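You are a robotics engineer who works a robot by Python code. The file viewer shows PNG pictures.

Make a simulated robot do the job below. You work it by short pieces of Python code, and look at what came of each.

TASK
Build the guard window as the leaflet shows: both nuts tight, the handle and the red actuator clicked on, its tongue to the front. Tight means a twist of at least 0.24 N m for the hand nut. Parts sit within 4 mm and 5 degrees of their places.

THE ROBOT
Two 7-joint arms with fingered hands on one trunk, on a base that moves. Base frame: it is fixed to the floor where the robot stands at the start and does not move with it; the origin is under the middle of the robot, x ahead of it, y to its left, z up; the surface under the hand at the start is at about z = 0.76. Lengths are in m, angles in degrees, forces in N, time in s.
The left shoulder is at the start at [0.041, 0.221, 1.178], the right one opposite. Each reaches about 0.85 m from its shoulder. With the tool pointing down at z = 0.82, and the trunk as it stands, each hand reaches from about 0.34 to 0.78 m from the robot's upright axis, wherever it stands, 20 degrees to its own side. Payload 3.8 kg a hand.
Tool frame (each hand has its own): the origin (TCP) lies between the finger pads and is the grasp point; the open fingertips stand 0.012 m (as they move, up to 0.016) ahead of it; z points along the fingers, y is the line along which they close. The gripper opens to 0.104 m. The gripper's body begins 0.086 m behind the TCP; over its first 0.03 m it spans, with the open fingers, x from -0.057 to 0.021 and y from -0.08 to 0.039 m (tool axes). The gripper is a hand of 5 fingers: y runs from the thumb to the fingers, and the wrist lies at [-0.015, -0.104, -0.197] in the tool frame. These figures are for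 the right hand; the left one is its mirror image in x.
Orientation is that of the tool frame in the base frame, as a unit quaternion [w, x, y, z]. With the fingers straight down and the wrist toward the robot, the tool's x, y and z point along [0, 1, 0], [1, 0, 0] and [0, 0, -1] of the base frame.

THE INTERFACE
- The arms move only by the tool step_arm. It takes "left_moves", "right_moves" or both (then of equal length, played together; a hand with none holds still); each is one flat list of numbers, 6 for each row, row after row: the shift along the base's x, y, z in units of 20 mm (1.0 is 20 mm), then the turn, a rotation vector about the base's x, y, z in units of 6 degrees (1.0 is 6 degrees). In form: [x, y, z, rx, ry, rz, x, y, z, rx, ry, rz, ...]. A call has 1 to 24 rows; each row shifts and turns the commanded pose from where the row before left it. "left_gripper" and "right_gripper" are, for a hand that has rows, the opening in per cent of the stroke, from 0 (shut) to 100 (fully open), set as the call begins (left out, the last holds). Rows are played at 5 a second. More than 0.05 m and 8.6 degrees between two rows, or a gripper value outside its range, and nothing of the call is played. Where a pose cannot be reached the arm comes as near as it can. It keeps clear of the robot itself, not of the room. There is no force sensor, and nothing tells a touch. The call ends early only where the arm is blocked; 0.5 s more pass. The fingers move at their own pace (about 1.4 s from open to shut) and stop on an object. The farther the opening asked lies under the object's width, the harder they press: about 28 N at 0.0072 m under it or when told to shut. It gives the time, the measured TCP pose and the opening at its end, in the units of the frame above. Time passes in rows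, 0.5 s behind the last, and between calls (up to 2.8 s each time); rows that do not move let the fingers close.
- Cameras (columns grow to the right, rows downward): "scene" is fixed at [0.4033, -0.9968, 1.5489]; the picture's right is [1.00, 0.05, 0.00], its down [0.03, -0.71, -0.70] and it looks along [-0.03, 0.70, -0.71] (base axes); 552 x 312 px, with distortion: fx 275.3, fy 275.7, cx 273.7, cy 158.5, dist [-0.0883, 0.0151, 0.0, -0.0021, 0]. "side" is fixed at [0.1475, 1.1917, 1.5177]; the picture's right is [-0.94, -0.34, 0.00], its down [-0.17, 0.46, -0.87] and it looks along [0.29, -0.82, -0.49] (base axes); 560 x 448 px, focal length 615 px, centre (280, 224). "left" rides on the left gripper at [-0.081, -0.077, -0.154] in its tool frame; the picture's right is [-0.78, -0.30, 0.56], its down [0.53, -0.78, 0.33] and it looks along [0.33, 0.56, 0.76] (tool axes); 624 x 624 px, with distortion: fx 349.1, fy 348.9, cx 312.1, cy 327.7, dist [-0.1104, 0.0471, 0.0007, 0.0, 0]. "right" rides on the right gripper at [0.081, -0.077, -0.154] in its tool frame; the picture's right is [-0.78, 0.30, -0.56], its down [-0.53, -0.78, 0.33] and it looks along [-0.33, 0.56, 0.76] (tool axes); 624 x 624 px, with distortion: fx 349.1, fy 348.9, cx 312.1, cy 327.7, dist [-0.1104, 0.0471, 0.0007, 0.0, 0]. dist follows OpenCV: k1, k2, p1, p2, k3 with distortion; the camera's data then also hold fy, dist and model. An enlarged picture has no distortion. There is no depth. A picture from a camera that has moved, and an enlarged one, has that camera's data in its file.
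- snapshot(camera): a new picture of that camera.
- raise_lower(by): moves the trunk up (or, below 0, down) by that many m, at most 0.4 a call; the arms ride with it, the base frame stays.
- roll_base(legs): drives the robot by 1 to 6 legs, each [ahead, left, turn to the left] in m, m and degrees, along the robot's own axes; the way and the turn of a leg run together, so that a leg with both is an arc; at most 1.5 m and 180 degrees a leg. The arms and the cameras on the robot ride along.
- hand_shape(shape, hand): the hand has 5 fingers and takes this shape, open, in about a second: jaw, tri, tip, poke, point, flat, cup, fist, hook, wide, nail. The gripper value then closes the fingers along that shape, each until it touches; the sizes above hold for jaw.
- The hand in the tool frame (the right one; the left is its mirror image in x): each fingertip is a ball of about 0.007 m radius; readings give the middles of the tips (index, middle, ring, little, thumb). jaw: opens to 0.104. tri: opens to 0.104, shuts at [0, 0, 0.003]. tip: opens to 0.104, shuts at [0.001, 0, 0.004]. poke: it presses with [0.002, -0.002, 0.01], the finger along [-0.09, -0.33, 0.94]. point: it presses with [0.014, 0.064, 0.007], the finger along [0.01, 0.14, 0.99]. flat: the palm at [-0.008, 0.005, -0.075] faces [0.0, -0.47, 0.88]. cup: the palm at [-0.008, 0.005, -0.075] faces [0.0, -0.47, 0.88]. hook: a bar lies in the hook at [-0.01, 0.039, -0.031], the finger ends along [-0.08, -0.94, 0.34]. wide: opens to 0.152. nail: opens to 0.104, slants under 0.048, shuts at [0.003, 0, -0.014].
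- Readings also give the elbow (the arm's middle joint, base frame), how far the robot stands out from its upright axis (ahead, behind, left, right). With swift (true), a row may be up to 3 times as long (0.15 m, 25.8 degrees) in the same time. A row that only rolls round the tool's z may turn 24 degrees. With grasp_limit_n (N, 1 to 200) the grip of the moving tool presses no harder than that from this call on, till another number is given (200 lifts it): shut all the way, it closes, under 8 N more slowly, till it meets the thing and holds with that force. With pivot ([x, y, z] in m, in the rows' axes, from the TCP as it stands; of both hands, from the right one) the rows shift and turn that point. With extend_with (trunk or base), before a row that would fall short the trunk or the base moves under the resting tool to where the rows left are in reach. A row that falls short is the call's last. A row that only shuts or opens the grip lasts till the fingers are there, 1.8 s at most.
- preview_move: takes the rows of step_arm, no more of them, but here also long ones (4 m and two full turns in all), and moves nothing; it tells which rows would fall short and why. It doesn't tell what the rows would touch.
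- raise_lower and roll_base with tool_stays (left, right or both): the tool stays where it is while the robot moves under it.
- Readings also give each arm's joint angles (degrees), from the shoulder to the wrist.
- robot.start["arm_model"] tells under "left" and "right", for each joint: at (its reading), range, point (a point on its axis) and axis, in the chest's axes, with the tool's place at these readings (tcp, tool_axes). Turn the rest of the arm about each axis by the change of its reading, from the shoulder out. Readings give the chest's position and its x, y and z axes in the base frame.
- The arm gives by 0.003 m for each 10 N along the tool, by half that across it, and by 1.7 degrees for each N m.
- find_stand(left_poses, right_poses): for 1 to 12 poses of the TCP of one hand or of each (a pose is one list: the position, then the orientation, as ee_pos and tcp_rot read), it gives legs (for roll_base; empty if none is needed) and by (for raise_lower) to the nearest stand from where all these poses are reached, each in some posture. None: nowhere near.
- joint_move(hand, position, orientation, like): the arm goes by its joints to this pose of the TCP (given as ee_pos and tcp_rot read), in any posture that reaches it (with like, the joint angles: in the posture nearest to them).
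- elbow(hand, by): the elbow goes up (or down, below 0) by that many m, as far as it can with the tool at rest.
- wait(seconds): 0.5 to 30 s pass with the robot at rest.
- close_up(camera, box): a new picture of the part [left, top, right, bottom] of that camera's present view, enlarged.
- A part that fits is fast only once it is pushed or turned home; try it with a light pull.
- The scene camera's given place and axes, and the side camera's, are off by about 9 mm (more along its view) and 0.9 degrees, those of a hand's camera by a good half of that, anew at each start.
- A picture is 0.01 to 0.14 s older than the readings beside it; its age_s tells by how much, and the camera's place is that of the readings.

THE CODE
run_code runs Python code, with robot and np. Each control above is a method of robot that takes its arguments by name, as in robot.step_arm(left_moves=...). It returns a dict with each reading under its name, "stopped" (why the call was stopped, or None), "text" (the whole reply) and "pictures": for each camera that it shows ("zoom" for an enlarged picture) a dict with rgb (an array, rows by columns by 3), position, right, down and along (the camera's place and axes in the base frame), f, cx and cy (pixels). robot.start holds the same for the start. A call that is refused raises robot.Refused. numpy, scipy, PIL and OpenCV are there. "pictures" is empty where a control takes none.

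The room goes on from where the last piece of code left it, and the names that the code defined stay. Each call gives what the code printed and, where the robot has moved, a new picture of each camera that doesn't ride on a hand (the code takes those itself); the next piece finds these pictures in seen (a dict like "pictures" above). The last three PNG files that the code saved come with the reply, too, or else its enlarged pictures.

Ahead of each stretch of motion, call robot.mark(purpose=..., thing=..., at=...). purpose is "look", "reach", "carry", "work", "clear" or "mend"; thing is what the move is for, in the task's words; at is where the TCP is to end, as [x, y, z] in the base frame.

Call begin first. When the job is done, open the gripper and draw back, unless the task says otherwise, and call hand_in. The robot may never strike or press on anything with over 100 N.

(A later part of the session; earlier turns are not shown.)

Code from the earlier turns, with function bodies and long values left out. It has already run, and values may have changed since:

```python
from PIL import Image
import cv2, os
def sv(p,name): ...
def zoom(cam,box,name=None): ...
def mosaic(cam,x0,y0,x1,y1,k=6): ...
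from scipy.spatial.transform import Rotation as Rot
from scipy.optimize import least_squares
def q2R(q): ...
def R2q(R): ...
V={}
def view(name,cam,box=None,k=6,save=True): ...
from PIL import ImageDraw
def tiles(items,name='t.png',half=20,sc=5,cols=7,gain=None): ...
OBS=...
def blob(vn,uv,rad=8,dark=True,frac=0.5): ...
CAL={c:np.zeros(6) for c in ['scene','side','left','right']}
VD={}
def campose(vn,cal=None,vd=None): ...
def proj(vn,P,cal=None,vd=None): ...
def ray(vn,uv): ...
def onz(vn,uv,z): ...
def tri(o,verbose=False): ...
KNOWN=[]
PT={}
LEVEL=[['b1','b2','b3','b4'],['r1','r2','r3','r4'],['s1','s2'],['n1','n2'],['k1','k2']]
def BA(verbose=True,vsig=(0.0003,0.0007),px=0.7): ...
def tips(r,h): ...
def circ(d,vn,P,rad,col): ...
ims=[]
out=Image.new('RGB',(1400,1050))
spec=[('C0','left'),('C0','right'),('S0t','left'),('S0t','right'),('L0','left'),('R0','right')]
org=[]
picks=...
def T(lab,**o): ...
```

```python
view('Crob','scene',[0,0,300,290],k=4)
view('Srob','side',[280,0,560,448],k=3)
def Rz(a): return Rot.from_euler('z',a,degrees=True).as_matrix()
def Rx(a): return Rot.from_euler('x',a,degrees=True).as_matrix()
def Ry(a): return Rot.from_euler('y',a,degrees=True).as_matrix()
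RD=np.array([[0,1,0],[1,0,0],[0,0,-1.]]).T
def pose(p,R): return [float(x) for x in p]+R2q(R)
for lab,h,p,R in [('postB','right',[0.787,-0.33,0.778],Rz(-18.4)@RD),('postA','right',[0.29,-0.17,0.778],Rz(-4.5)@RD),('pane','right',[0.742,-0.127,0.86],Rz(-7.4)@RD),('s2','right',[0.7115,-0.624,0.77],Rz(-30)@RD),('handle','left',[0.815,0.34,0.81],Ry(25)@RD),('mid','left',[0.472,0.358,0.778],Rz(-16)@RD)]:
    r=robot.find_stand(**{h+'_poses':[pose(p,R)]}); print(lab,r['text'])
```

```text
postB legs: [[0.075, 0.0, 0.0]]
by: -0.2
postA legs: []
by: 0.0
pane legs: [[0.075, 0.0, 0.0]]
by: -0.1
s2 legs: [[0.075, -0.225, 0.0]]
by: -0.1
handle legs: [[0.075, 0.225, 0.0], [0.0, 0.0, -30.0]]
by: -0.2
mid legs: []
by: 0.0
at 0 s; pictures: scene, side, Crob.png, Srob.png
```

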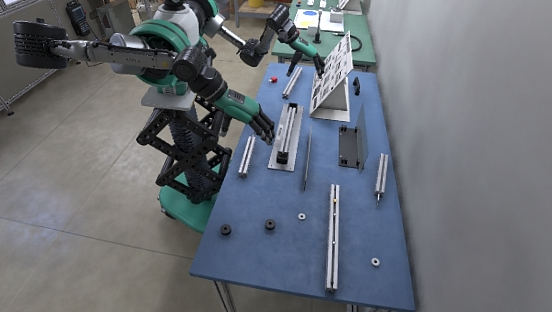

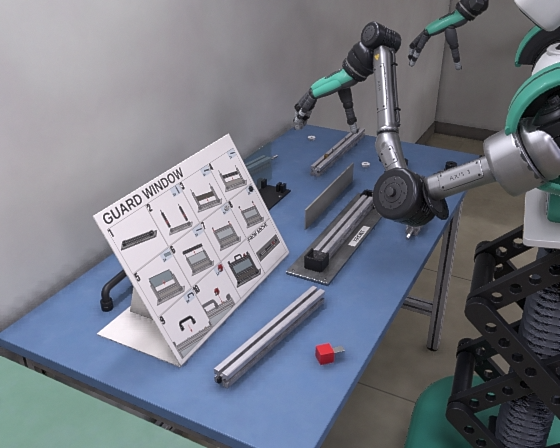

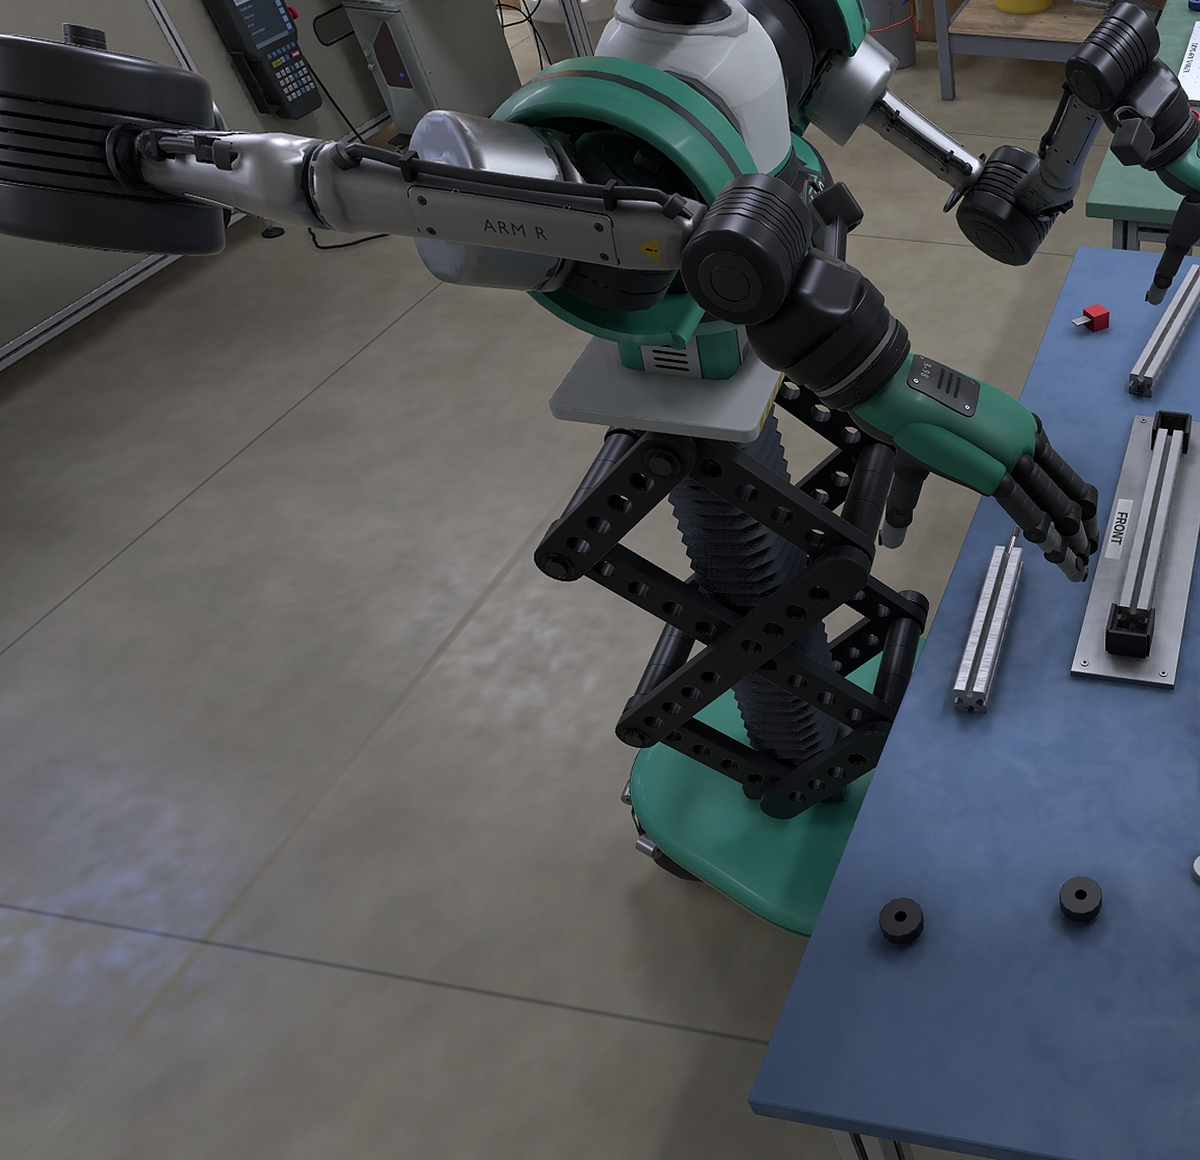

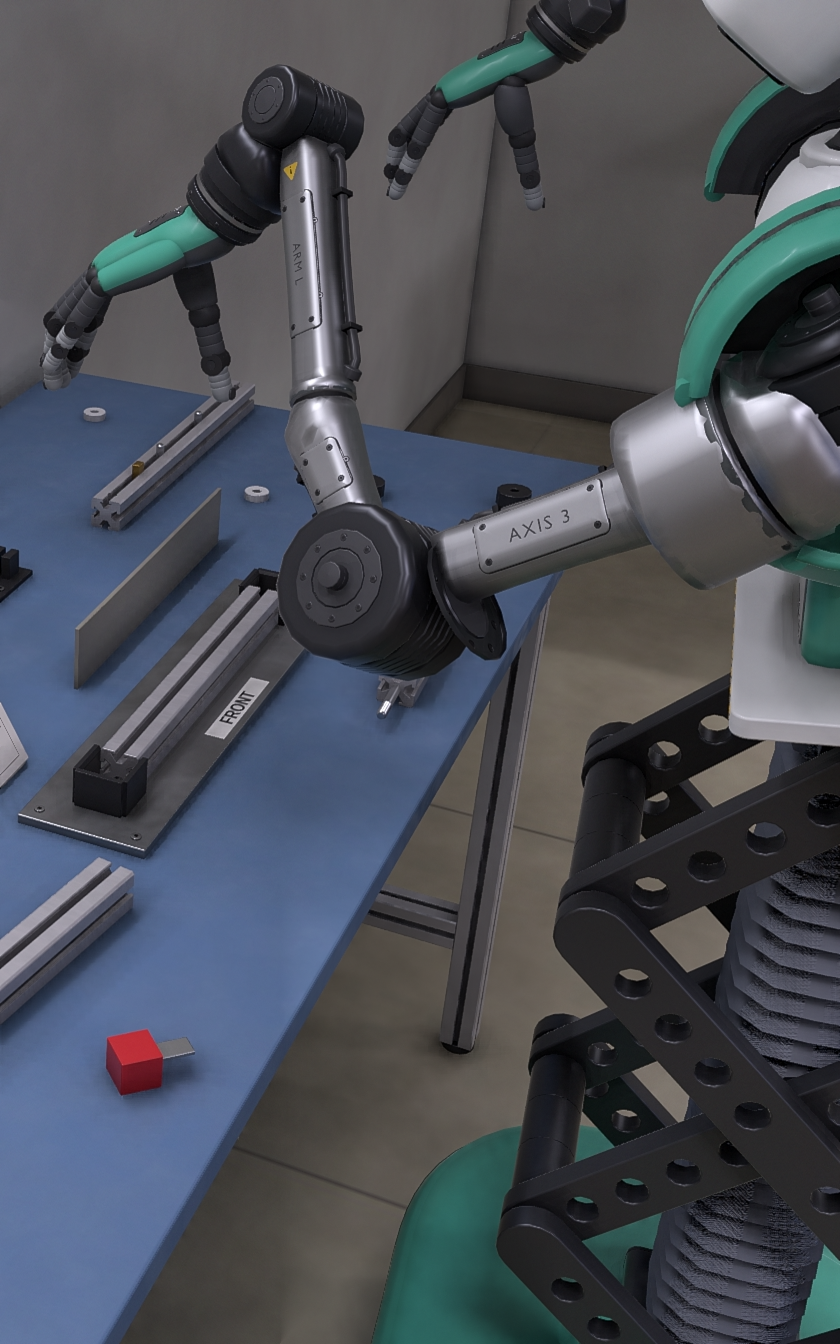

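```python
def ony(vn,uv,y):
    p,d=ray(vn,uv); return p+d*(y-p[1])/d[1]
T('plate front right',Crob=(757,428),Srob=(738,572))
T('plate front left',Crob=(785,374),Srob=(730,716))
T('scissor upper front right end',Crob=(848,553),Srob=(608,742))
T('scissor upper front left end',Crob=(873,440),Srob=(590,905))
for y in (0.1,0.12,0.14): print(y,ony('Srob',(590,930),y),ony('Srob',(530,1235),y),ony('Crob',(843,570),-y),ony('Crob',(560,560),-y),ony('Crob',(635,727),-y))
AM=robot.start['arm_model']
def fk(h,q,full=False):
    m=AM[h]; R=np.eye(3); t=np.zeros(3); pts=[];axs=[]
    for i in range(7):
        a=np.array(m['axis'][i]); a=a/np.linalg.norm(a); p=np.array(m['point'][i])
        pts.append(R@p+t); axs.append(R@a)
        th=np.radians(q[i]-m['at'][i]); K=np.array([[0,-a[2],a[1]],[a[2],0,-a[0]],[-a[1],a[0],0]])
        Ri=np.eye(3)+np.sin(th)*K+(1-np.cos(th))*K@K
        t=t+R@(p-Ri@p); R=R@Ri
    P=R@np.array(m['tcp'])+t; RR=R@np.array(m['tool_axes']).T
    return (P,RR,np.array(pts),np.array(axs)) if full else (P,RR)
for h in('left','right'):
    P,RR,pts,axs=fk(h,[0]*7,True); print(h,P,RR,pts,axs,sep='\n')
print(robot.preview_move(right_moves=[(0.787-0.326)/0.02,(-0.33+0.444)/0.02,(0.778-1.085)/0.02,0,0,-3])['text'])
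```

```text
plate front right [ 0.0638 -0.1083  0.9221] {'Crob': [3.6, 0.9], 'Srob': [2.7, -0.6]}
plate front left [0.0572 0.0392 0.8862] {'Crob': [11.0, 2.3], 'Srob': [6.6, -1.4]}
scissor upper front right end [ 0.1291 -0.1073  0.7648] {'Crob': [4.1, 0.5], 'Srob': [2.9, -0.3]}
scissor upper front left end [0.1232 0.1033 0.7582] {'Crob': [9.3, 0.9], 'Srob': [5.2, -0.3]}
0.1 [0.1233 0.1    0.7344] [0.1235 0.1    0.4429] [ 0.1131 -0.1     0.7337] [-0.1984 -0.1     0.7327] [-0.1983 -0.1     0.4461]
0.12 [0.1238 0.12   0.7486] [0.1241 0.12   0.4625] [ 0.12   -0.12    0.7523] [-0.1844 -0.12    0.7513] [-0.1844 -0.12    0.4713]
0.14 [0.1243 0.14   0.7629] [0.1246 0.14   0.4821] [ 0.1269 -0.14    0.7709] [-0.1704 -0.14    0.7699] [-0.1704 -0.14    0.4964]
left
[ 0.0045  0.2061 -0.8402]
[[ 0.      0.7988 -0.6017]
 [ 1.     -0.     -0.    ]
 [-0.     -0.6017 -0.7988]]
[[ 0.0398  0.1522  0.0002]
 [ 0.0398  0.2212  0.0002]
 [ 0.0398  0.2212 -0.0874]
 [ 0.0694  0.2212 -0.2918]
 [ 0.0398  0.2212 -0.3968]
 [ 0.0398  0.2211 -0.6198]
 [ 0.0398  0.2211 -0.6747]]
[[ 0.     -1.      0.0001]
 [ 1.      0.      0.    ]
 [-0.0001  0.0001  1.    ]
 [-0.0001 -1.      0.0001]
 [-0.0001  0.0001  1.    ]
 [-0.0001 -1.      0.0001]
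 [-0.0001  0.      1.    ]]
right
[ 0.0046 -0.2062 -0.8401]
[[ 0.      0.7986 -0.6018]
 [ 1.     -0.0001 -0.0001]
 [-0.0001 -0.6018 -0.7986]]
[[ 0.0398 -0.1519  0.0003]
 [ 0.0398 -0.221   0.0003]
 [ 0.0398 -0.2211 -0.0873]
 [ 0.0694 -0.221  -0.2917]
 [ 0.0399 -0.2211 -0.3967]
 [ 0.0399 -0.2211 -0.6198]
 [ 0.0399 -0.2211 -0.6748]]
[[ 0.     -1.      0.0001]
 [-1.     -0.     -0.0002]
 [ 0.0002 -0.0001 -1.    ]
 [ 0.     -1.      0.0001]
 [ 0.0001 -0.0001 -1.    ]
 [ 0.     -1.      0.0001]
 [-0.     -0.0002 -1.    ]]
right hand would fall short: row 1 (row 1: the arm is stretched; short by 0.065 m and 3.0 degrees; the last pose is in reach with the trunk moved by -0.2 m; with extend_with the robot looks for a place from which the rows are in reach)
right fingertips at the last pose, as now bent (base frame): [[0.846, -0.344, 0.777], [0.842, -0.36, 0.776], [0.836, -0.376, 0.78], [0.83, -0.39, 0.799], [0.733, -0.313, 0.778]]
at 0 s; pictures: scene, side
```

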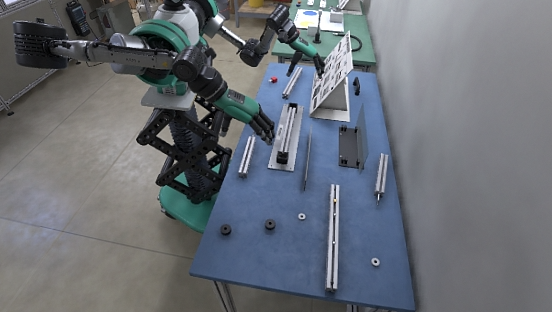

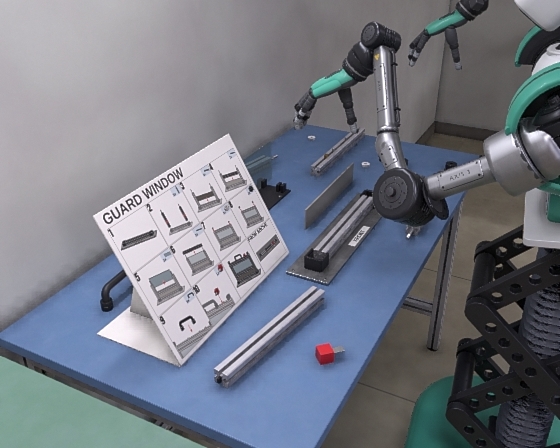

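```python
def crop(vn,c,w,h=None,sc=3,gam=0.75):
    h=h or w
    M=np.array([[sc,0,(w-c[0])*sc+0.5*sc-0.5],[0,sc,(h-c[1])*sc+0.5*sc-0.5]],float)
    t=cv2.warpAffine(V[vn]['rgb'],M,(int(2*w*sc),int(2*h*sc)),flags=cv2.INTER_CUBIC).astype(np.float32)
    hi=np.percentile(t,99.7)
    return Image.fromarray((np.clip(t/hi,0,1)**gam*255).astype(np.uint8))
def grid(ims,name,cols=3):
    w=max(i.width for i in ims); h=max(i.height for i in ims); rows=(len(ims)+cols-1)//cols
    out=Image.new('RGB',(w*min(cols,len(ims)),h*rows))
    for i,im in enumerate(ims): out.paste(im,((i%cols)*w,(i//cols)*h))
    out.save(name)
view('L0s','left',[560,60,650,130],k=6,save=False)
view('L0m','left',[240,530,340,624],k=6,save=False)
view('R0n','right',[160,380,290,580],k=6,save=False)
grid([crop('S0',(130,1610),80),crop('S0',(700,360),60,sc=4),crop('S0',(700,890),96,sc=2.5),crop('L0s',(370,180),160,sc=1.5),crop('L0m',(290,250),160,sc=1.5),crop('S0',(1275,735),60,sc=4),crop('C0',(272,1262),48,sc=5,gam=0.5),crop('S0',(1508,335),48,sc=5,gam=0.5),crop('C0',(918,1615),60,sc=4)],'t.png')
```

```text
at 0 s; pictures: t.png
```

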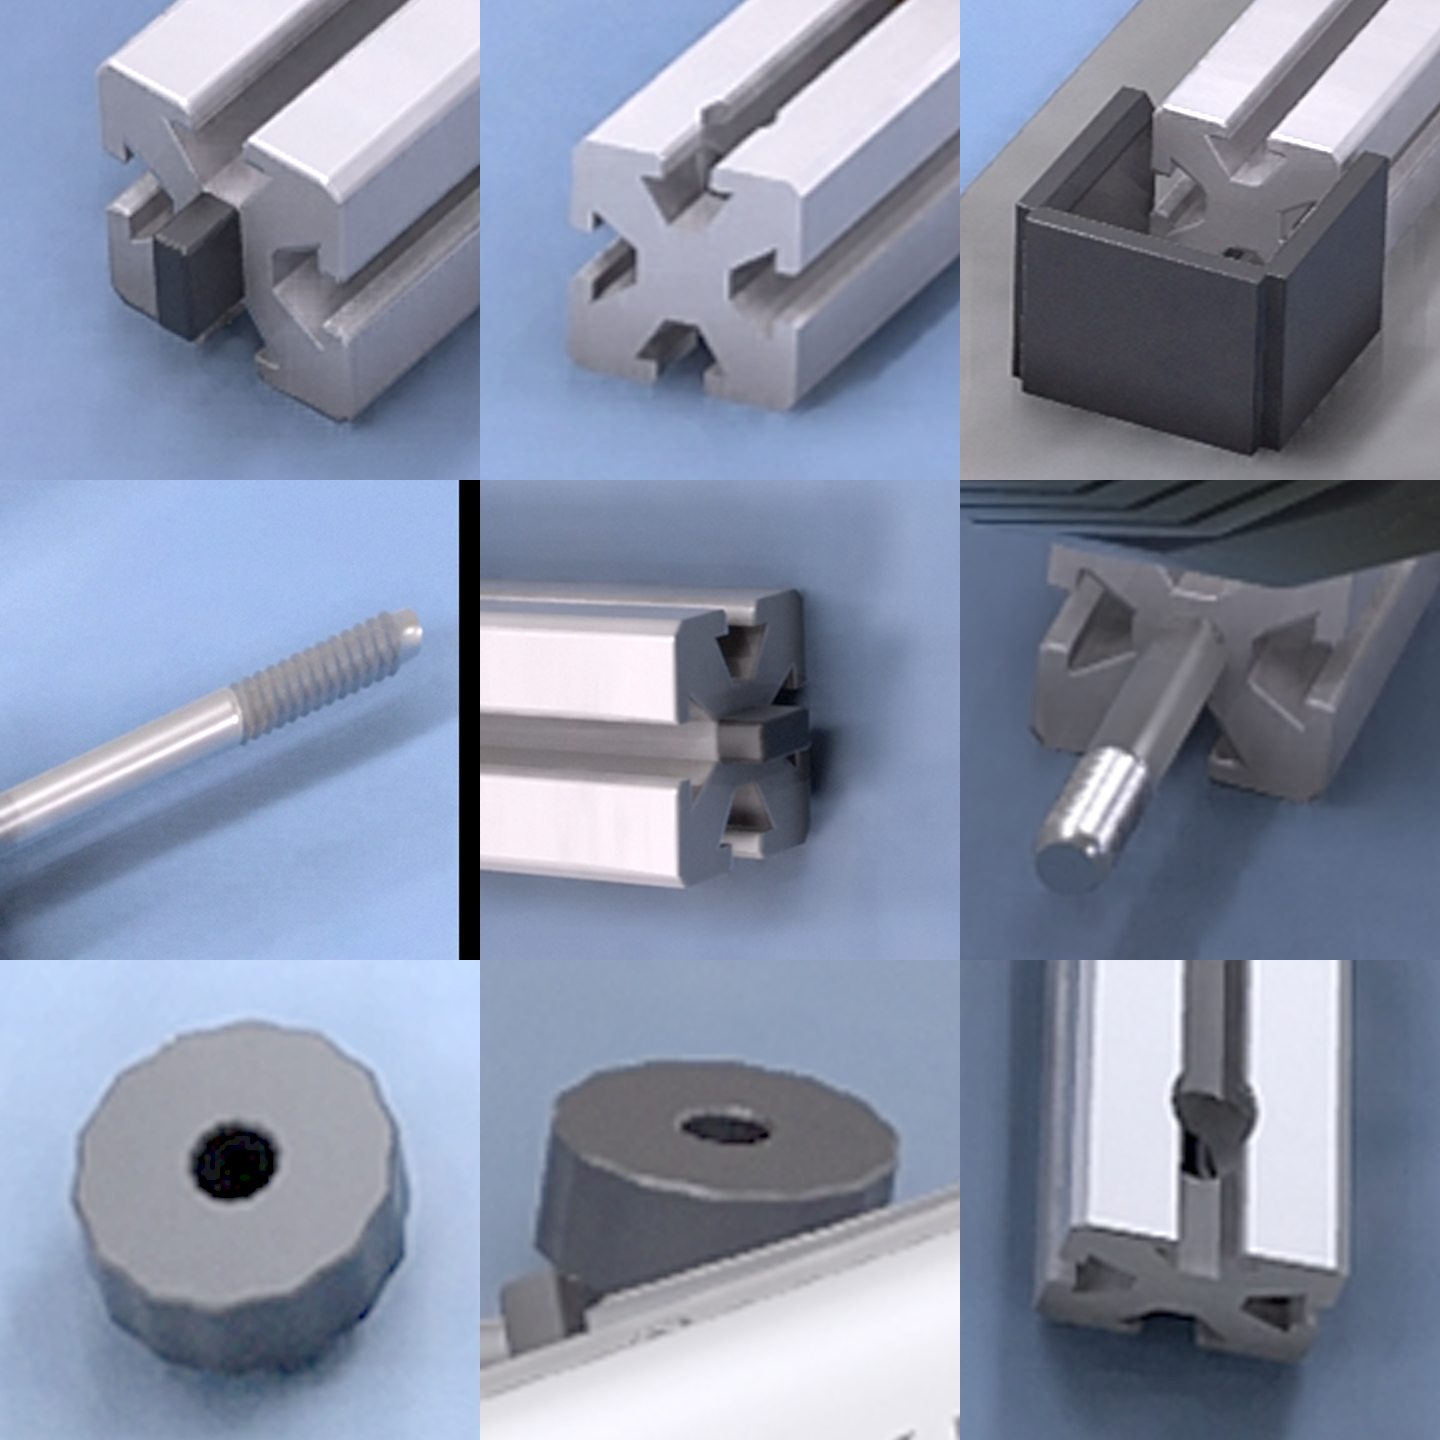

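```python
import re
cur=dict(robot.start)
def TP(h,r=None):
    r=r or cur; return np.array(r[h+'_ee_pos'],float),q2R(r[h+'_tcp_rot'])
def row(p0,R0,p1,R1):
    return list((np.asarray(p1)-p0)/0.02)+list(np.degrees(Rot.from_matrix(R1@R0.T).as_rotvec())/6)
def prev1(h,p,R):
    p0,R0=TP(h); return robot.preview_move(**{h+'_moves':[float(x) for x in row(p0,R0,p,R)]})['text']
for z in (0.6,0.78,0.9,1.0):
    s=''
    for x in np.arange(0.66,0.92,0.015):
        t=prev1('right',[x,-0.206,z],RD)
        m=re.search(r'trunk moved by (-?[\d.]+)',t); 
        s+=f" {x:.3f}:"+(m.group(1) if m else ('ok' if 'fall short' not in t else 'X'))
    print(z,s)
print(t)
```

```text
0.6  0.660:-0.1 0.675:-0.1 0.690:-0.1 0.705:-0.15 0.720:-0.15 0.735:-0.15 0.750:-0.2 0.765:-0.2 0.780:-0.2 0.795:-0.25 0.810:-0.25 0.825:-0.25 0.840:-0.25 0.855:-0.25 0.870:-0.25 0.885:-0.15 0.900:-0.15 0.915:-0.15
0.78  0.660:ok 0.675:ok 0.690:ok 0.705:ok 0.720:ok 0.735:ok 0.750:-0.1 0.765:-0.15 0.780:-0.15 0.795:-0.2 0.810:-0.25 0.825:-0.15 0.840:-0.2 0.855:-0.25 0.870:-0.25 0.885:X 0.900:-0.15 0.915:-0.15
0.9  0.660:ok 0.675:ok 0.690:ok 0.705:ok 0.720:ok 0.735:ok 0.750:ok 0.765:-0.15 0.780:-0.05 0.795:-0.1 0.810:-0.15 0.825:-0.2 0.840:-0.15 0.855:-0.15 0.870:-0.15 0.885:X 0.900:X 0.915:X
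1.0  0.660:ok 0.675:ok 0.690:ok 0.705:ok 0.720:ok 0.735:ok 0.750:ok 0.765:ok 0.780:-0.05 0.795:-0.15 0.810:X 0.825:-0.15 0.840:-0.15 0.855:X 0.870:X 0.885:X 0.900:X 0.915:X
right hand would fall short: row 1 (row 1: the arm is stretched; short by 0.167 m and 0.0 degrees; no clear posture reaches the last pose from here; it does with the base 0.2 m ahead and 0.0 to the left; with extend_with the robot looks for a place from which the rows are in reach)
right fingertips at the last pose, as now bent (base frame): [[0.974, -0.201, 0.998], [0.975, -0.218, 0.997], [0.975, -0.235, 1.001], [0.973, -0.25, 1.02], [0.857, -0.207, 0.999]]
at 0 s; pictures: scene, side
```

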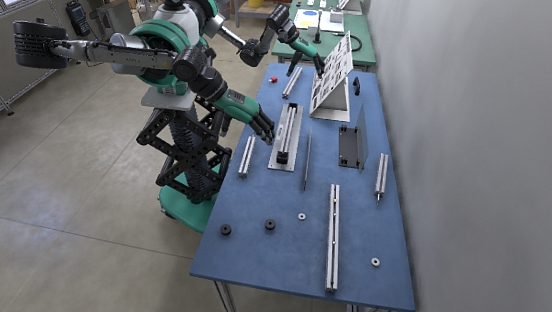

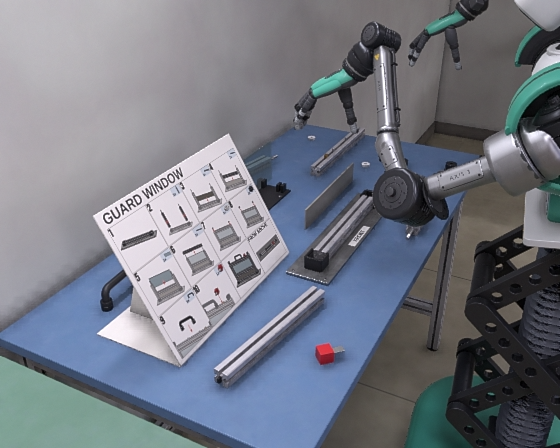

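```python
from scipy.ndimage import map_coordinates, gaussian_filter, gaussian_filter1d
def prof_segs(L,h=0.015,c=0.0015,s=0.004,ends=True):
    """profile along local z, centred"""
    S=[]
    for a in range(4):
        n=Rz(90*a)@[1,0,0]; t=Rz(90*a)@[0,1,0]; ez=np.array([0,0,1.])
        for tt in (-(h-c),-s,s,h-c):
            S.append((h*n+tt*t-ez*L/2,h*n+tt*t+ez*L/2,[n],'long'))
        if ends:
            for e in (-1,1):
                for sg in(-1,1): S.append((h*n+sg*s*t+e*ez*L/2,h*n+sg*(h-c)*t+e*ez*L/2,[n,e*ez],'end'))
    return S
def box_segs(dx,dy,dz,c=(0,0,0)):
    S=[];H=np.array([dx,dy,dz])/2;E=np.eye(3);c=np.array(c,float)
    for a in range(3):
        b,d=(a+1)%3,(a+2)%3
        for sb in(-1,1):
            for sd in(-1,1):
                m=c+sb*H[b]*E[b]+sd*H[d]*E[d]; S.append((m-H[a]*E[a],m+H[a]*E[a],[sb*E[b],sd*E[d]],'box'))
    return S
def circ_segs(r,z,n=24,nrm=(0,0,1),c=(0,0)):
    A=np.linspace(0,2*np.pi,n+1); P=np.stack([c[0]+r*np.cos(A),c[1]+r*np.sin(A),0*A+z],1)
    return [(P[i],P[i+1],[np.array(nrm,float)],'circ') for i in range(n)]
def visible(seg,p,R,vn,th=0.12):
    cp,_=campose(vn); m=p+R@((seg[0]+seg[1])/2); d=cp-m; d/=np.linalg.norm(d)
    return max((R@n)@d for n in seg[2])>th
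def gimg(vn):
    v=V[vn]
    if 'g' not in v: v['g']=[gaussian_filter(np.sqrt(v['rgb'][...,k].astype(np.float32)+4),0.7) for k in range(3)]
    return v['g']
def emeas(vn,segs,p,R,wmm,step=0.004,mask=None,thr=0.10):
    v=V[vn]; G=gimg(vn); H,W=G[0].shape; out=[]
    cp,cR=campose(vn)
    for si,sg in enumerate(segs):
        if not visible(sg,p,R,vn): continue
        Ls=np.linalg.norm(sg[1]-sg[0]); n=max(1,int(Ls/step)) if sg[3]!='end' else 3
        for t in (np.arange(n)+0.5)/n:
            Pl=sg[0]+t*(sg[1]-sg[0]); Pw=p+R@Pl; depth=(Pw-cp)@cR[:,2]
            if depth<0.04: continue
            if mask is not None and mask(vn,Pl,Pw): continue
            a=proj(vn,Pw); b=proj(vn,Pw+R@(sg[1]-sg[0])/Ls*0.001); tt=b-a; ppm=v['f']/depth*0.001
            if np.linalg.norm(tt)<0.15*ppm: continue
            al=min(5,np.linalg.norm(tt)*min(2,Ls*1000/n/2)); tt/=np.linalg.norm(tt); nn=np.array([-tt[1],tt[0]]); w=max(2.0,wmm*ppm)
            if not(w+8<a[0]<W-w-8 and w+8<a[1]<H-w-8): continue
            s=np.arange(-w-2,w+2.01,0.5); k=np.linspace(-al,al,5)
            xy=a+s[:,None,None]*nn+k[None,:,None]*tt
            pr=np.stack([map_coordinates(g,[xy[...,1],xy[...,0]],order=1).mean(1) for g in G],1)
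            mag=np.linalg.norm(np.gradient(pr,0.5,axis=0),axis=1)/np.sqrt(3)
            pk=np.where((mag[1:-1]>mag[:-2])&(mag[1:-1]>=mag[2:])&(np.abs(s[1:-1])<=w)&(mag[1:-1]>thr))[0]+1
            if len(pk)==0: continue
            i=pk[np.argmax(np.sqrt(mag[pk])*np.exp(-0.5*(s[pk]/(0.7*w))**2))]
            den=mag[i-1]-2*mag[i]+mag[i+1]; off=s[i]+(0.25*(mag[i-1]-mag[i+1])/den if den!=0 else 0)
            out.append((si,Pl,a+off*nn,nn,ppm,3.0 if sg[3]=='end' else 1.0))
    return out
def efit(segs,p,R,views,ws=(2.5,1.5,1.0,0.6,0.5),free=(1,1,1,1,1,1),mask=None,verbose=True,step=0.004,thr=0.10):
    p=np.array(p,float); free=np.array(free,bool)
    for w in ws:
        Ms={vn:emeas(vn,segs,p,R,w,mask=mask,step=step,thr=thr) for vn in views}; Ms={k:m for k,m in Ms.items() if m}
        A={vn:[np.array([m[i] for m in M]) for i in range(1,6)] for vn,M in Ms.items()}
        def res(y,split=False):
            x=np.zeros(6); x[free]=y; pp=p+x[:3]*1e-3; RR=Rot.from_rotvec(x[3:]*1e-2).as_matrix()@R
            r={vn:((proj(vn,a[0]@RR.T+pp)-a[1])*a[2]).sum(1)/a[3] for vn,a in A.items()}
            if split: return r
            return np.concatenate([r[vn] for vn in A]+[r[vn][A[vn][4]>1] for vn in A]*2+[y*0.02])
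        s=least_squares(res,np.zeros(free.sum()),loss='cauchy',f_scale=max(0.15,w/4))
        rs=res(s.x,True)
        x=np.zeros(6); x[free]=s.x; p=p+x[:3]*1e-3; R=Rot.from_rotvec(x[3:]*1e-2).as_matrix()@R
    if verbose: print({vn:(len(r),round(float(np.median(np.abs(r))),2)) for vn,r in rs.items()})
    return p,R
def overlay(vn,models,pad=0.012,maxs=700,gam=0.75,box=None,dash=True):
    uv=[]
    cp,cR=campose(vn)
    for segs,p,R in models:
        for sg in segs:
            for t in np.linspace(0,1,5):
                P=p+R@(sg[0]+t*(sg[1]-sg[0]))
                if (P-cp)@cR[:,2]>0.03: uv.append(proj(vn,P))
    uv=np.array(uv); H,W=V[vn]['rgb'].shape[:2]
    pd=pad*V[vn]['f']/np.linalg.norm(models[0][1]-cp)
    lo=np.maximum(uv.min(0)-pd,0); hi=np.minimum(uv.max(0)+pd,[W,H])
    if box is not None: lo=np.array(box[:2],float); hi=np.array(box[2:],float)
    c=(lo+hi)/2; hw=(hi-lo)/2; sc=min(5,maxs/(2*hw.max()))
    im=crop(vn,c,hw[0],hw[1],sc,gam) if sc>=1 else crop(vn,c,hw[0],hw[1],1,gam).resize((int(2*hw[0]*sc),int(2*hw[1]*sc)),Image.LANCZOS)
    d=ImageDraw.Draw(im)
    for mi,(segs,p,R) in enumerate(models):
        col=[(255,0,0),(0,255,0),(255,255,0),(0,255,255)][mi%4]
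        for sg in segs:
            if not visible(sg,p,R,vn,0.02): continue
            Ls=np.linalg.norm(sg[1]-sg[0]); n=max(1,int(Ls/0.008)) if dash else 1
            for i in range(n):
                t0,t1=(i/n,(i+0.45)/n) if n>1 else (0,1)
                Pa=p+R@(sg[0]+t0*(sg[1]-sg[0])); Pb=p+R@(sg[0]+t1*(sg[1]-sg[0]))
                if min((Pa-cp)@cR[:,2],(Pb-cp)@cR[:,2])<0.03: continue
                a=(proj(vn,Pa)-c+hw+0.5)*sc-0.5; b=(proj(vn,Pb)-c+hw+0.5)*sc-0.5
                d.line([tuple(a),tuple(b)],fill=col)
    d.text((3,3),f'{vn} o=({lo[0]:.0f},{lo[1]:.0f}) sc={sc:.2f}',fill=(255,255,0))
    return im
def lying(hd): # local z along heading hd (deg from +y, ccw), local x = back (n), local y = down
    z=Rz(hd)@[0,1,0]; x=Rz(hd)@[1,0,0]; return np.array([x,np.cross(z,x),z]).T
def desc(lab,p,R):
    z=R[:,2]; print(lab,p,'axis',z,'heading',round(np.degrees(np.arctan2(-z[0],z[1])),2),'x',R[:,0])
POST=prof_segs(0.2); MID=prof_segs(0.299); TOP=prof_segs(0.36); BOT=prof_segs(0.299)
PO={}
PO['B']=efit(POST,[0.8025,-0.282,0.7745],lying(-18.5),['C0','L0','R0'])
PO['A']=efit(POST,[0.2885,-0.217,0.7745],lying(-4.5),['C0','S0','R0'])
PO['mid']=efit(MID,[0.472,0.3577,0.776],lying(-16.1),['C0','S0','L0'])
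PO['top']=efit(TOP,[0.591,-0.533,0.773],lying(-7.45),['C0','S0','R0'])
PO['bot']=efit(BOT,[0.4469,-0.0584,0.7835],lying(-7.4),['C0','S0','R0','L0'])
for k,(p,R) in PO.items(): desc(k,p,R)
grid([overlay(vn,[(POST,*PO['A'])]) for vn in ['C0','R0']]+[overlay(vn,[(POST,*PO['B'])]) for vn in ['C0','L0']],'t.png',2)
grid([overlay(vn,[(BOT,*PO['bot'])]) for vn in ['C0','S0']]+[overlay(vn,[(MID,*PO['mid'])]) for vn in ['S0','L0']],'t2.png',2)
```

```text
{'C0': (430, 0.21), 'L0': (418, 0.22), 'R0': (422, 0.29)}
{'C0': (432, 0.1), 'S0': (220, 0.34), 'R0': (30, 0.2)}
{'C0': (612, 0.23), 'S0': (610, 0.13), 'L0': (253, 0.57)}
{'C0': (390, 0.15), 'S0': (715, 0.1), 'R0': (667, 0.4)}
{'C0': (319, 0.28), 'S0': (534, 0.2), 'R0': (73, 0.32), 'L0': (199, 0.09)}
B [ 0.8033 -0.2825  0.7743] axis [0.309  0.9511 0.0049] heading -18.0 x [ 0.951  -0.309   0.0075]
A [ 0.2883 -0.2155  0.776 ] axis [0.0858 0.9963 0.0005] heading -4.92 x [ 0.9962 -0.0858 -0.0147]
mid [0.472  0.3585 0.7773] axis [0.2786 0.9604 0.0045] heading -16.18 x [ 0.9604 -0.2786 -0.0099]
top [ 0.592  -0.5332  0.7735] axis [0.1284 0.9917 0.0038] heading -7.38 x [ 0.9917 -0.1284  0.0019]
bot [ 0.4469 -0.0584  0.7839] axis [0.1273 0.9918 0.0046] heading -7.32 x [ 0.9918 -0.1274  0.004 ]
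at 0 s; pictures: t.png, t2.png
```

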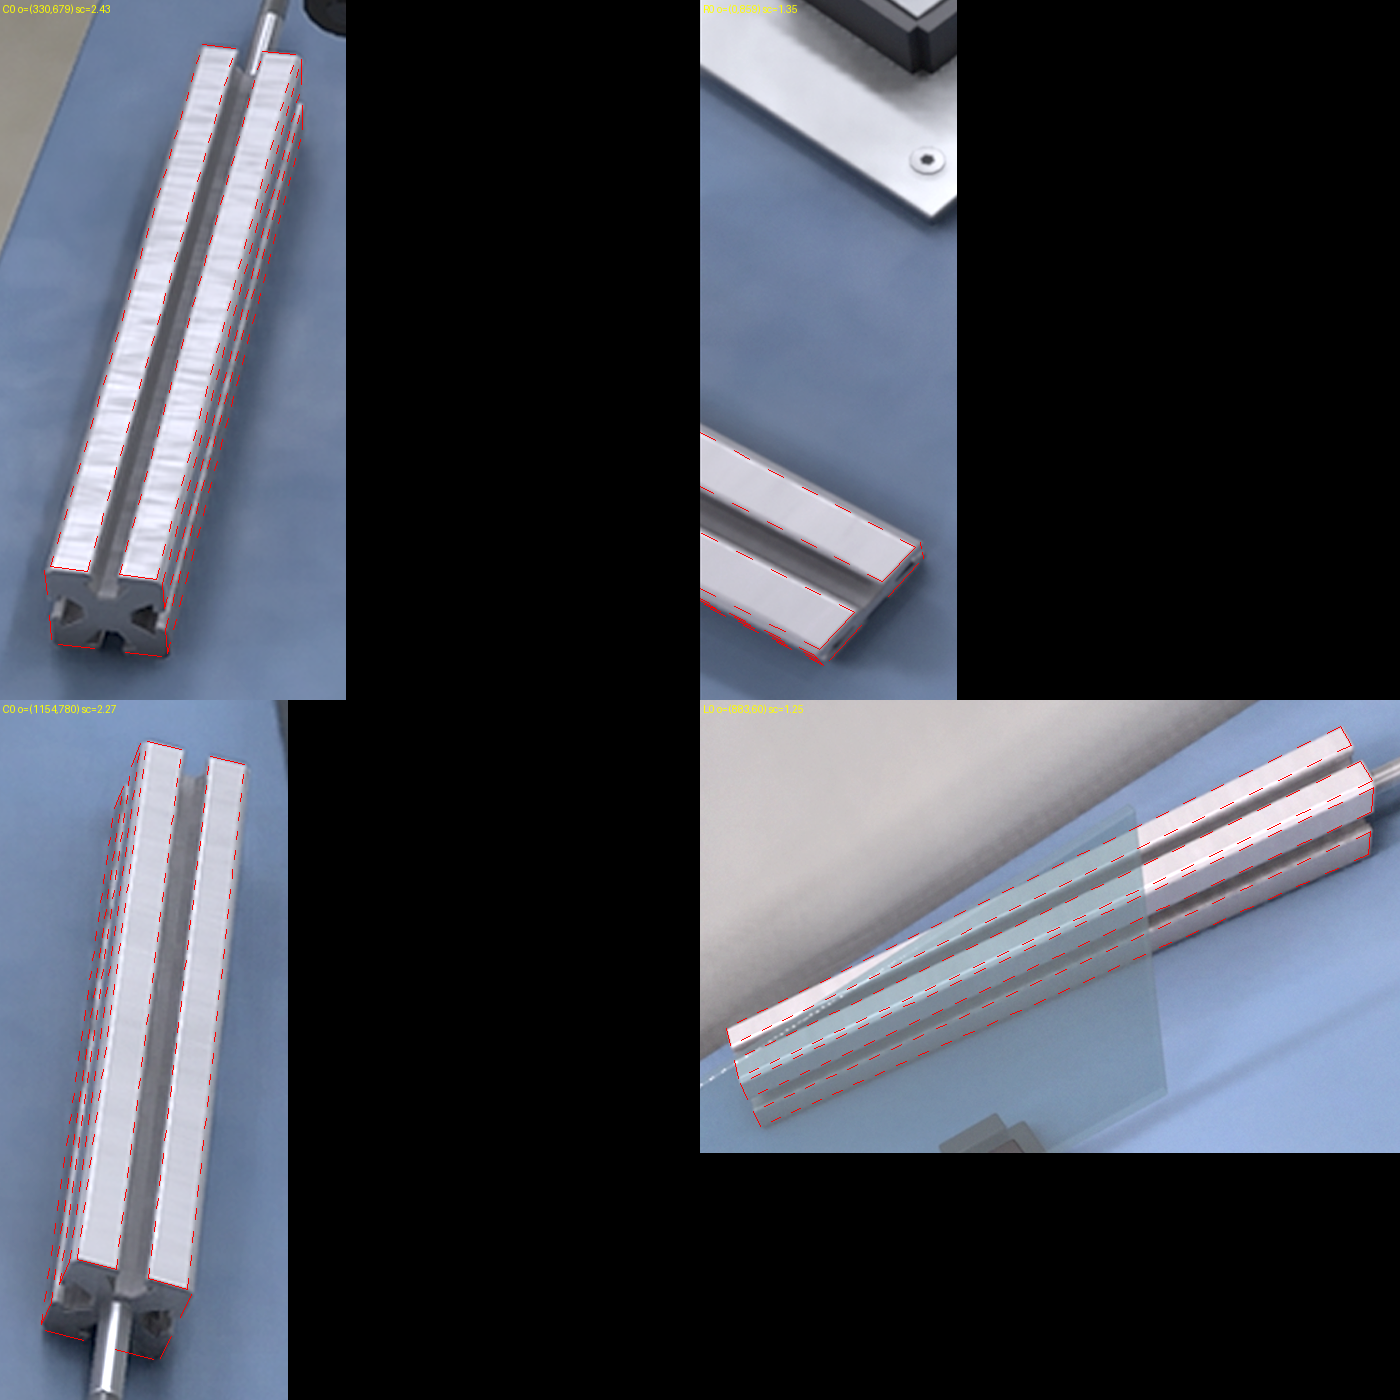

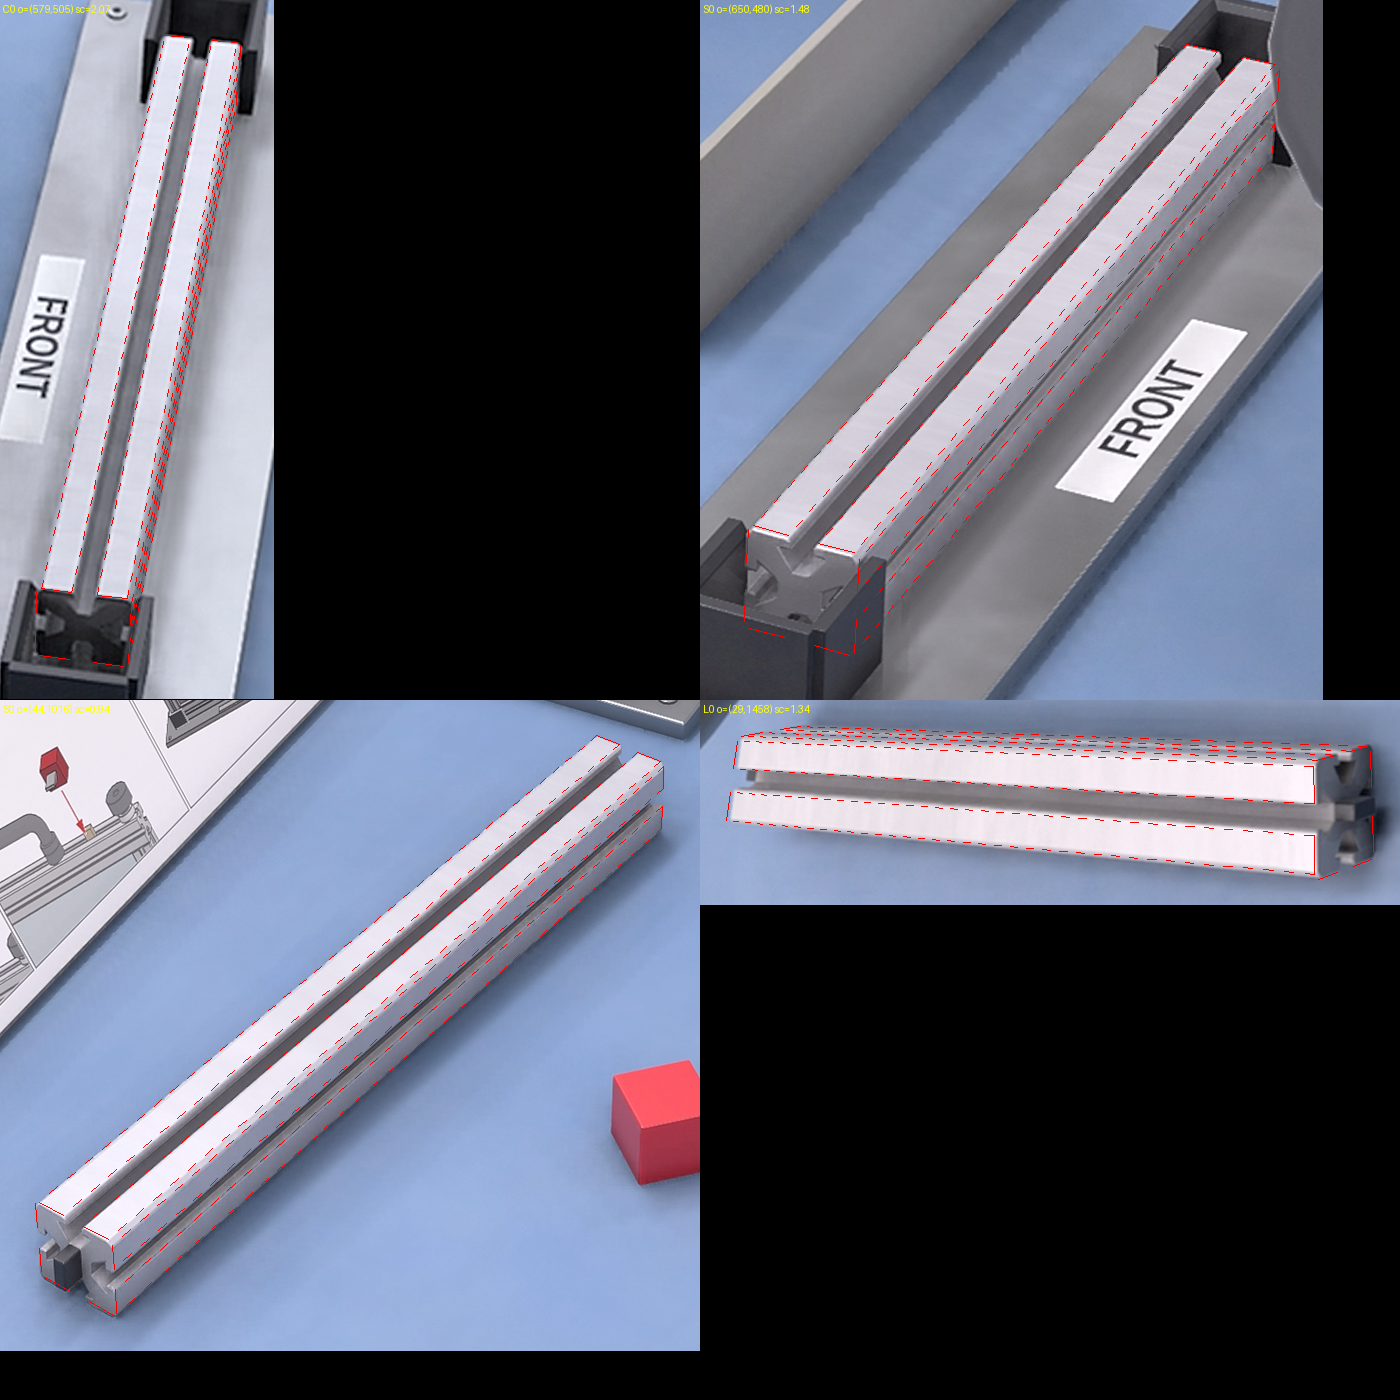

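```python
from scipy.spatial.transform import Slerp
CMD={h:(TP(h)[0],RD.copy()) for h in('left','right')}
def upd(r):
    for k,v in r.items():
        if k!='pictures': cur[k]=v
def dense(p0,R0,wps,blend=0.04):
    """polyline with rounded corners; orientation slerped by leg"""
    P=[np.array(p0,float)]+[np.array(w[0],float) for w in wps]; Rs=[R0]
    for w in wps: Rs.append(w[1] if w[1] is not None else Rs[-1])
    sl=Slerp(np.arange(len(P)),Rot.from_matrix(Rs))
    ts=np.linspace(0,len(P)-1,200*(len(P)-1)+1); P=np.array(P)
    X=np.stack([np.interp(ts,np.arange(len(P)),P[:,k]) for k in range(3)],1)
    for i in range(1,len(P)-1):
        la,lb=np.linalg.norm(P[i]-P[i-1]),np.linalg.norm(P[i+1]-P[i])
        if min(la,lb)<1e-4: continue
        b=min(wps[i-1][2] if len(wps[i-1])>2 else blend,la/2,lb/2)
        if b<=0: continue
        ta,tb=i-b/la,i+b/lb; A=P[i]+(P[i-1]-P[i])*b/la; B=P[i]+(P[i+1]-P[i])*b/lb
        m=(ts>ta)&(ts<tb); s=np.interp(ts[m],[ta,i,tb],[0,0.5,1])[:,None]
        X[m]=(1-s)**2*A+2*s*(1-s)*P[i]+s**2*B
    return X,sl(ts)
def plan(h,wps,v=0.035,w=7.0,n=None,start=None,blend=0.04,ease=True):
    p0,R0=start or CMD[h]; X,Q=dense(p0,R0,wps,blend)
    ds=np.maximum(np.linalg.norm(np.diff(X,axis=0),axis=1)/v,np.degrees((Q[1:]*Q[:-1].inv()).magnitude())/w)+1e-9
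    s=np.concatenate([[0],np.cumsum(ds)])
    if n is None: n=max(1,int(np.ceil(s[-1]+(1.0 if ease and s[-1]>1.5 else 0))))
    wt=np.ones(n)
    if ease and n>2: wt[0]=0.55; wt[-1]=0.45
    tt=np.cumsum(wt)/wt.sum()*s[-1]; idx=np.interp(tt,s,np.arange(len(s)))
    sl=Slerp(np.arange(len(s)),Q)
    return [(np.array([np.interp(i,np.arange(len(s)),X[:,k]) for k in range(3)]),sl(min(i,len(s)-1)).as_matrix()) for i in idx]
def rows_of(h,ps,start=None):
    p0,R0=start or CMD[h]; out=[]
    for p,R in ps: out+=row(p0,R0,p,R); p0,R0=p,R
    return [float(x) for x in out]
def status(hs=('left','right')):
    for h in hs:
        p,R=TP(h); e=(p-CMD[h][0])*1e3; er=np.degrees(Rot.from_matrix(R@CMD[h][1].T).as_rotvec())
        print(h,p,'err mm',e.round(1),'deg',er.round(2),'w',cur[h+'_gripper_width'],'elbow',cur[h+'_elbow'],'q',cur[h+'_joint angles'])
def play(left=None,right=None,preview=False,quiet=False,**kw):
    PS={h:ps for h,ps in(('left',left),('right',right)) if ps}
    n=max(len(ps) for ps in PS.values())
    for h in PS: PS[h]=list(PS[h])+[PS[h][-1]]*(n-len(PS[h]))
    if preview:
        k=int(np.ceil(n/24)); ix=sorted(set(list(range(n-1,-1,-k))))
        print(n,'rows;',robot.preview_move(**{h+'_moves':rows_of(h,[ps[i] for i in ix]) for h,ps in PS.items()})['text']); return
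    for i in range(0,n,24):
        r=robot.step_arm(**{h+'_moves':rows_of(h,ps[i:i+24]) for h,ps in PS.items()},**kw); upd(r)
        for h,ps in PS.items(): CMD[h]=ps[min(i+24,n)-1]
        if r['stopped']:
            print('STOPPED',r['stopped'],r['text']); break
    if not quiet: print('t',cur['time'],n,'rows'); status(list(PS))
    return r
def mark(purpose,thing,at): robot.mark(purpose=purpose,thing=thing,at=[round(float(x),4) for x in at])
def hview(name,cam,box=None,k=3,save=False):
    v=view(name,cam,box,k,save); U,_,Wt=np.linalg.svd(v['R']); v['R']=U@Wt; v['r']=dict(cur); return v
pA,RA=PO['A']; hdA=-4.9
gA=pA+RA[:,2]*0.035; gA[2]=0.782; RgA=Rz(hdA)@RD
rp=plan('right',[(gA+[0,-0.02,0.17],RgA),(gA+[0,0,0.06],RgA)])
lp=plan('left',[([0.42,0.25,1.03],Rz(10)@RD),([0.2,0.5,0.97],Rz(20)@RD)],v=0.045,blend=0.1)
rp=plan('right',[(gA+[0,-0.02,0.17],RgA),(gA+[0,0,0.06],RgA)],n=len(lp),blend=0.08)
play(lp,rp,preview=True)
r=robot.preview_move(right_moves=rows_of('right',rp)); print(r.keys())
u=Rz(-7.35)@[0,1,0]; nn=Rz(-7.35)@[1,0,0]; ez=np.array([0,0,1.])
F=np.array([0.4469,-0.0584,0.768])
RpA=np.array([ez,nn,u]).T
sL=F+0.165*u
play(None,plan('right',[(gA,RgA),(gA+[0,0,0.08],RgA),(sL+[0,0,0.135+0.07],RpA),(sL+[0,0,0.135],RpA)]),preview=True)
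```

```text
16 rows; left hand would fall short: row 9, 10, 11, 12, 13, 14, 15, 16 (row 9: joint 4 at its end (1 is at the shoulder); short by 0.02 m and 1.0 degrees; another posture of the arm reaches the last pose; with extend_with the robot looks for a place from which the rows are in reach)
right hand would fall short: row 4, 5, 6, 7, 8, 9, 10, 11, 12, 13, 14, 15 (row 4: joint 4 at its end (1 is at the shoulder); short by 0.012 m and 0.0 degrees; the last pose is in reach with the trunk moved by 0.05 m; with extend_with the robot looks for a place from which the rows are in reach)
left fingertips at the last pose, as now bent (base frame): [[0.256, 0.514, 0.966], [0.251, 0.53, 0.965], [0.246, 0.547, 0.969], [0.238, 0.56, 0.988], [0.144, 0.48, 0.967]]
right fingertips at the last pose, as now bent (base frame): [[0.351, -0.181, 0.841], [0.351, -0.198, 0.84], [0.349, -0.215, 0.844], [0.346, -0.229, 0.863], [0.234, -0.177, 0.842]]
dict_keys(['stopped', 'text', 'right hand would fall short', 'right fingertips at the last pose, as now bent (base frame)', 'pictures'])
29 rows; right hand would fall short: row 3, 4, 5, 6, 7, 8, 9, 10, 11, 12, 13 (row 3: joint 4 at its end (1 is at the shoulder); short by 0.062 m and 0.0 degrees; another posture of the arm reaches the last pose; with extend_with the robot looks for a place from which the rows are in reach)
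right fingertips at the last pose, as now bent (base frame): [[0.527, 0.1, 0.91], [0.528, 0.1, 0.893], [0.528, 0.097, 0.876], [0.524, 0.078, 0.861], [0.411, 0.114, 0.904]]
at 0 s; pictures: scene, side
```

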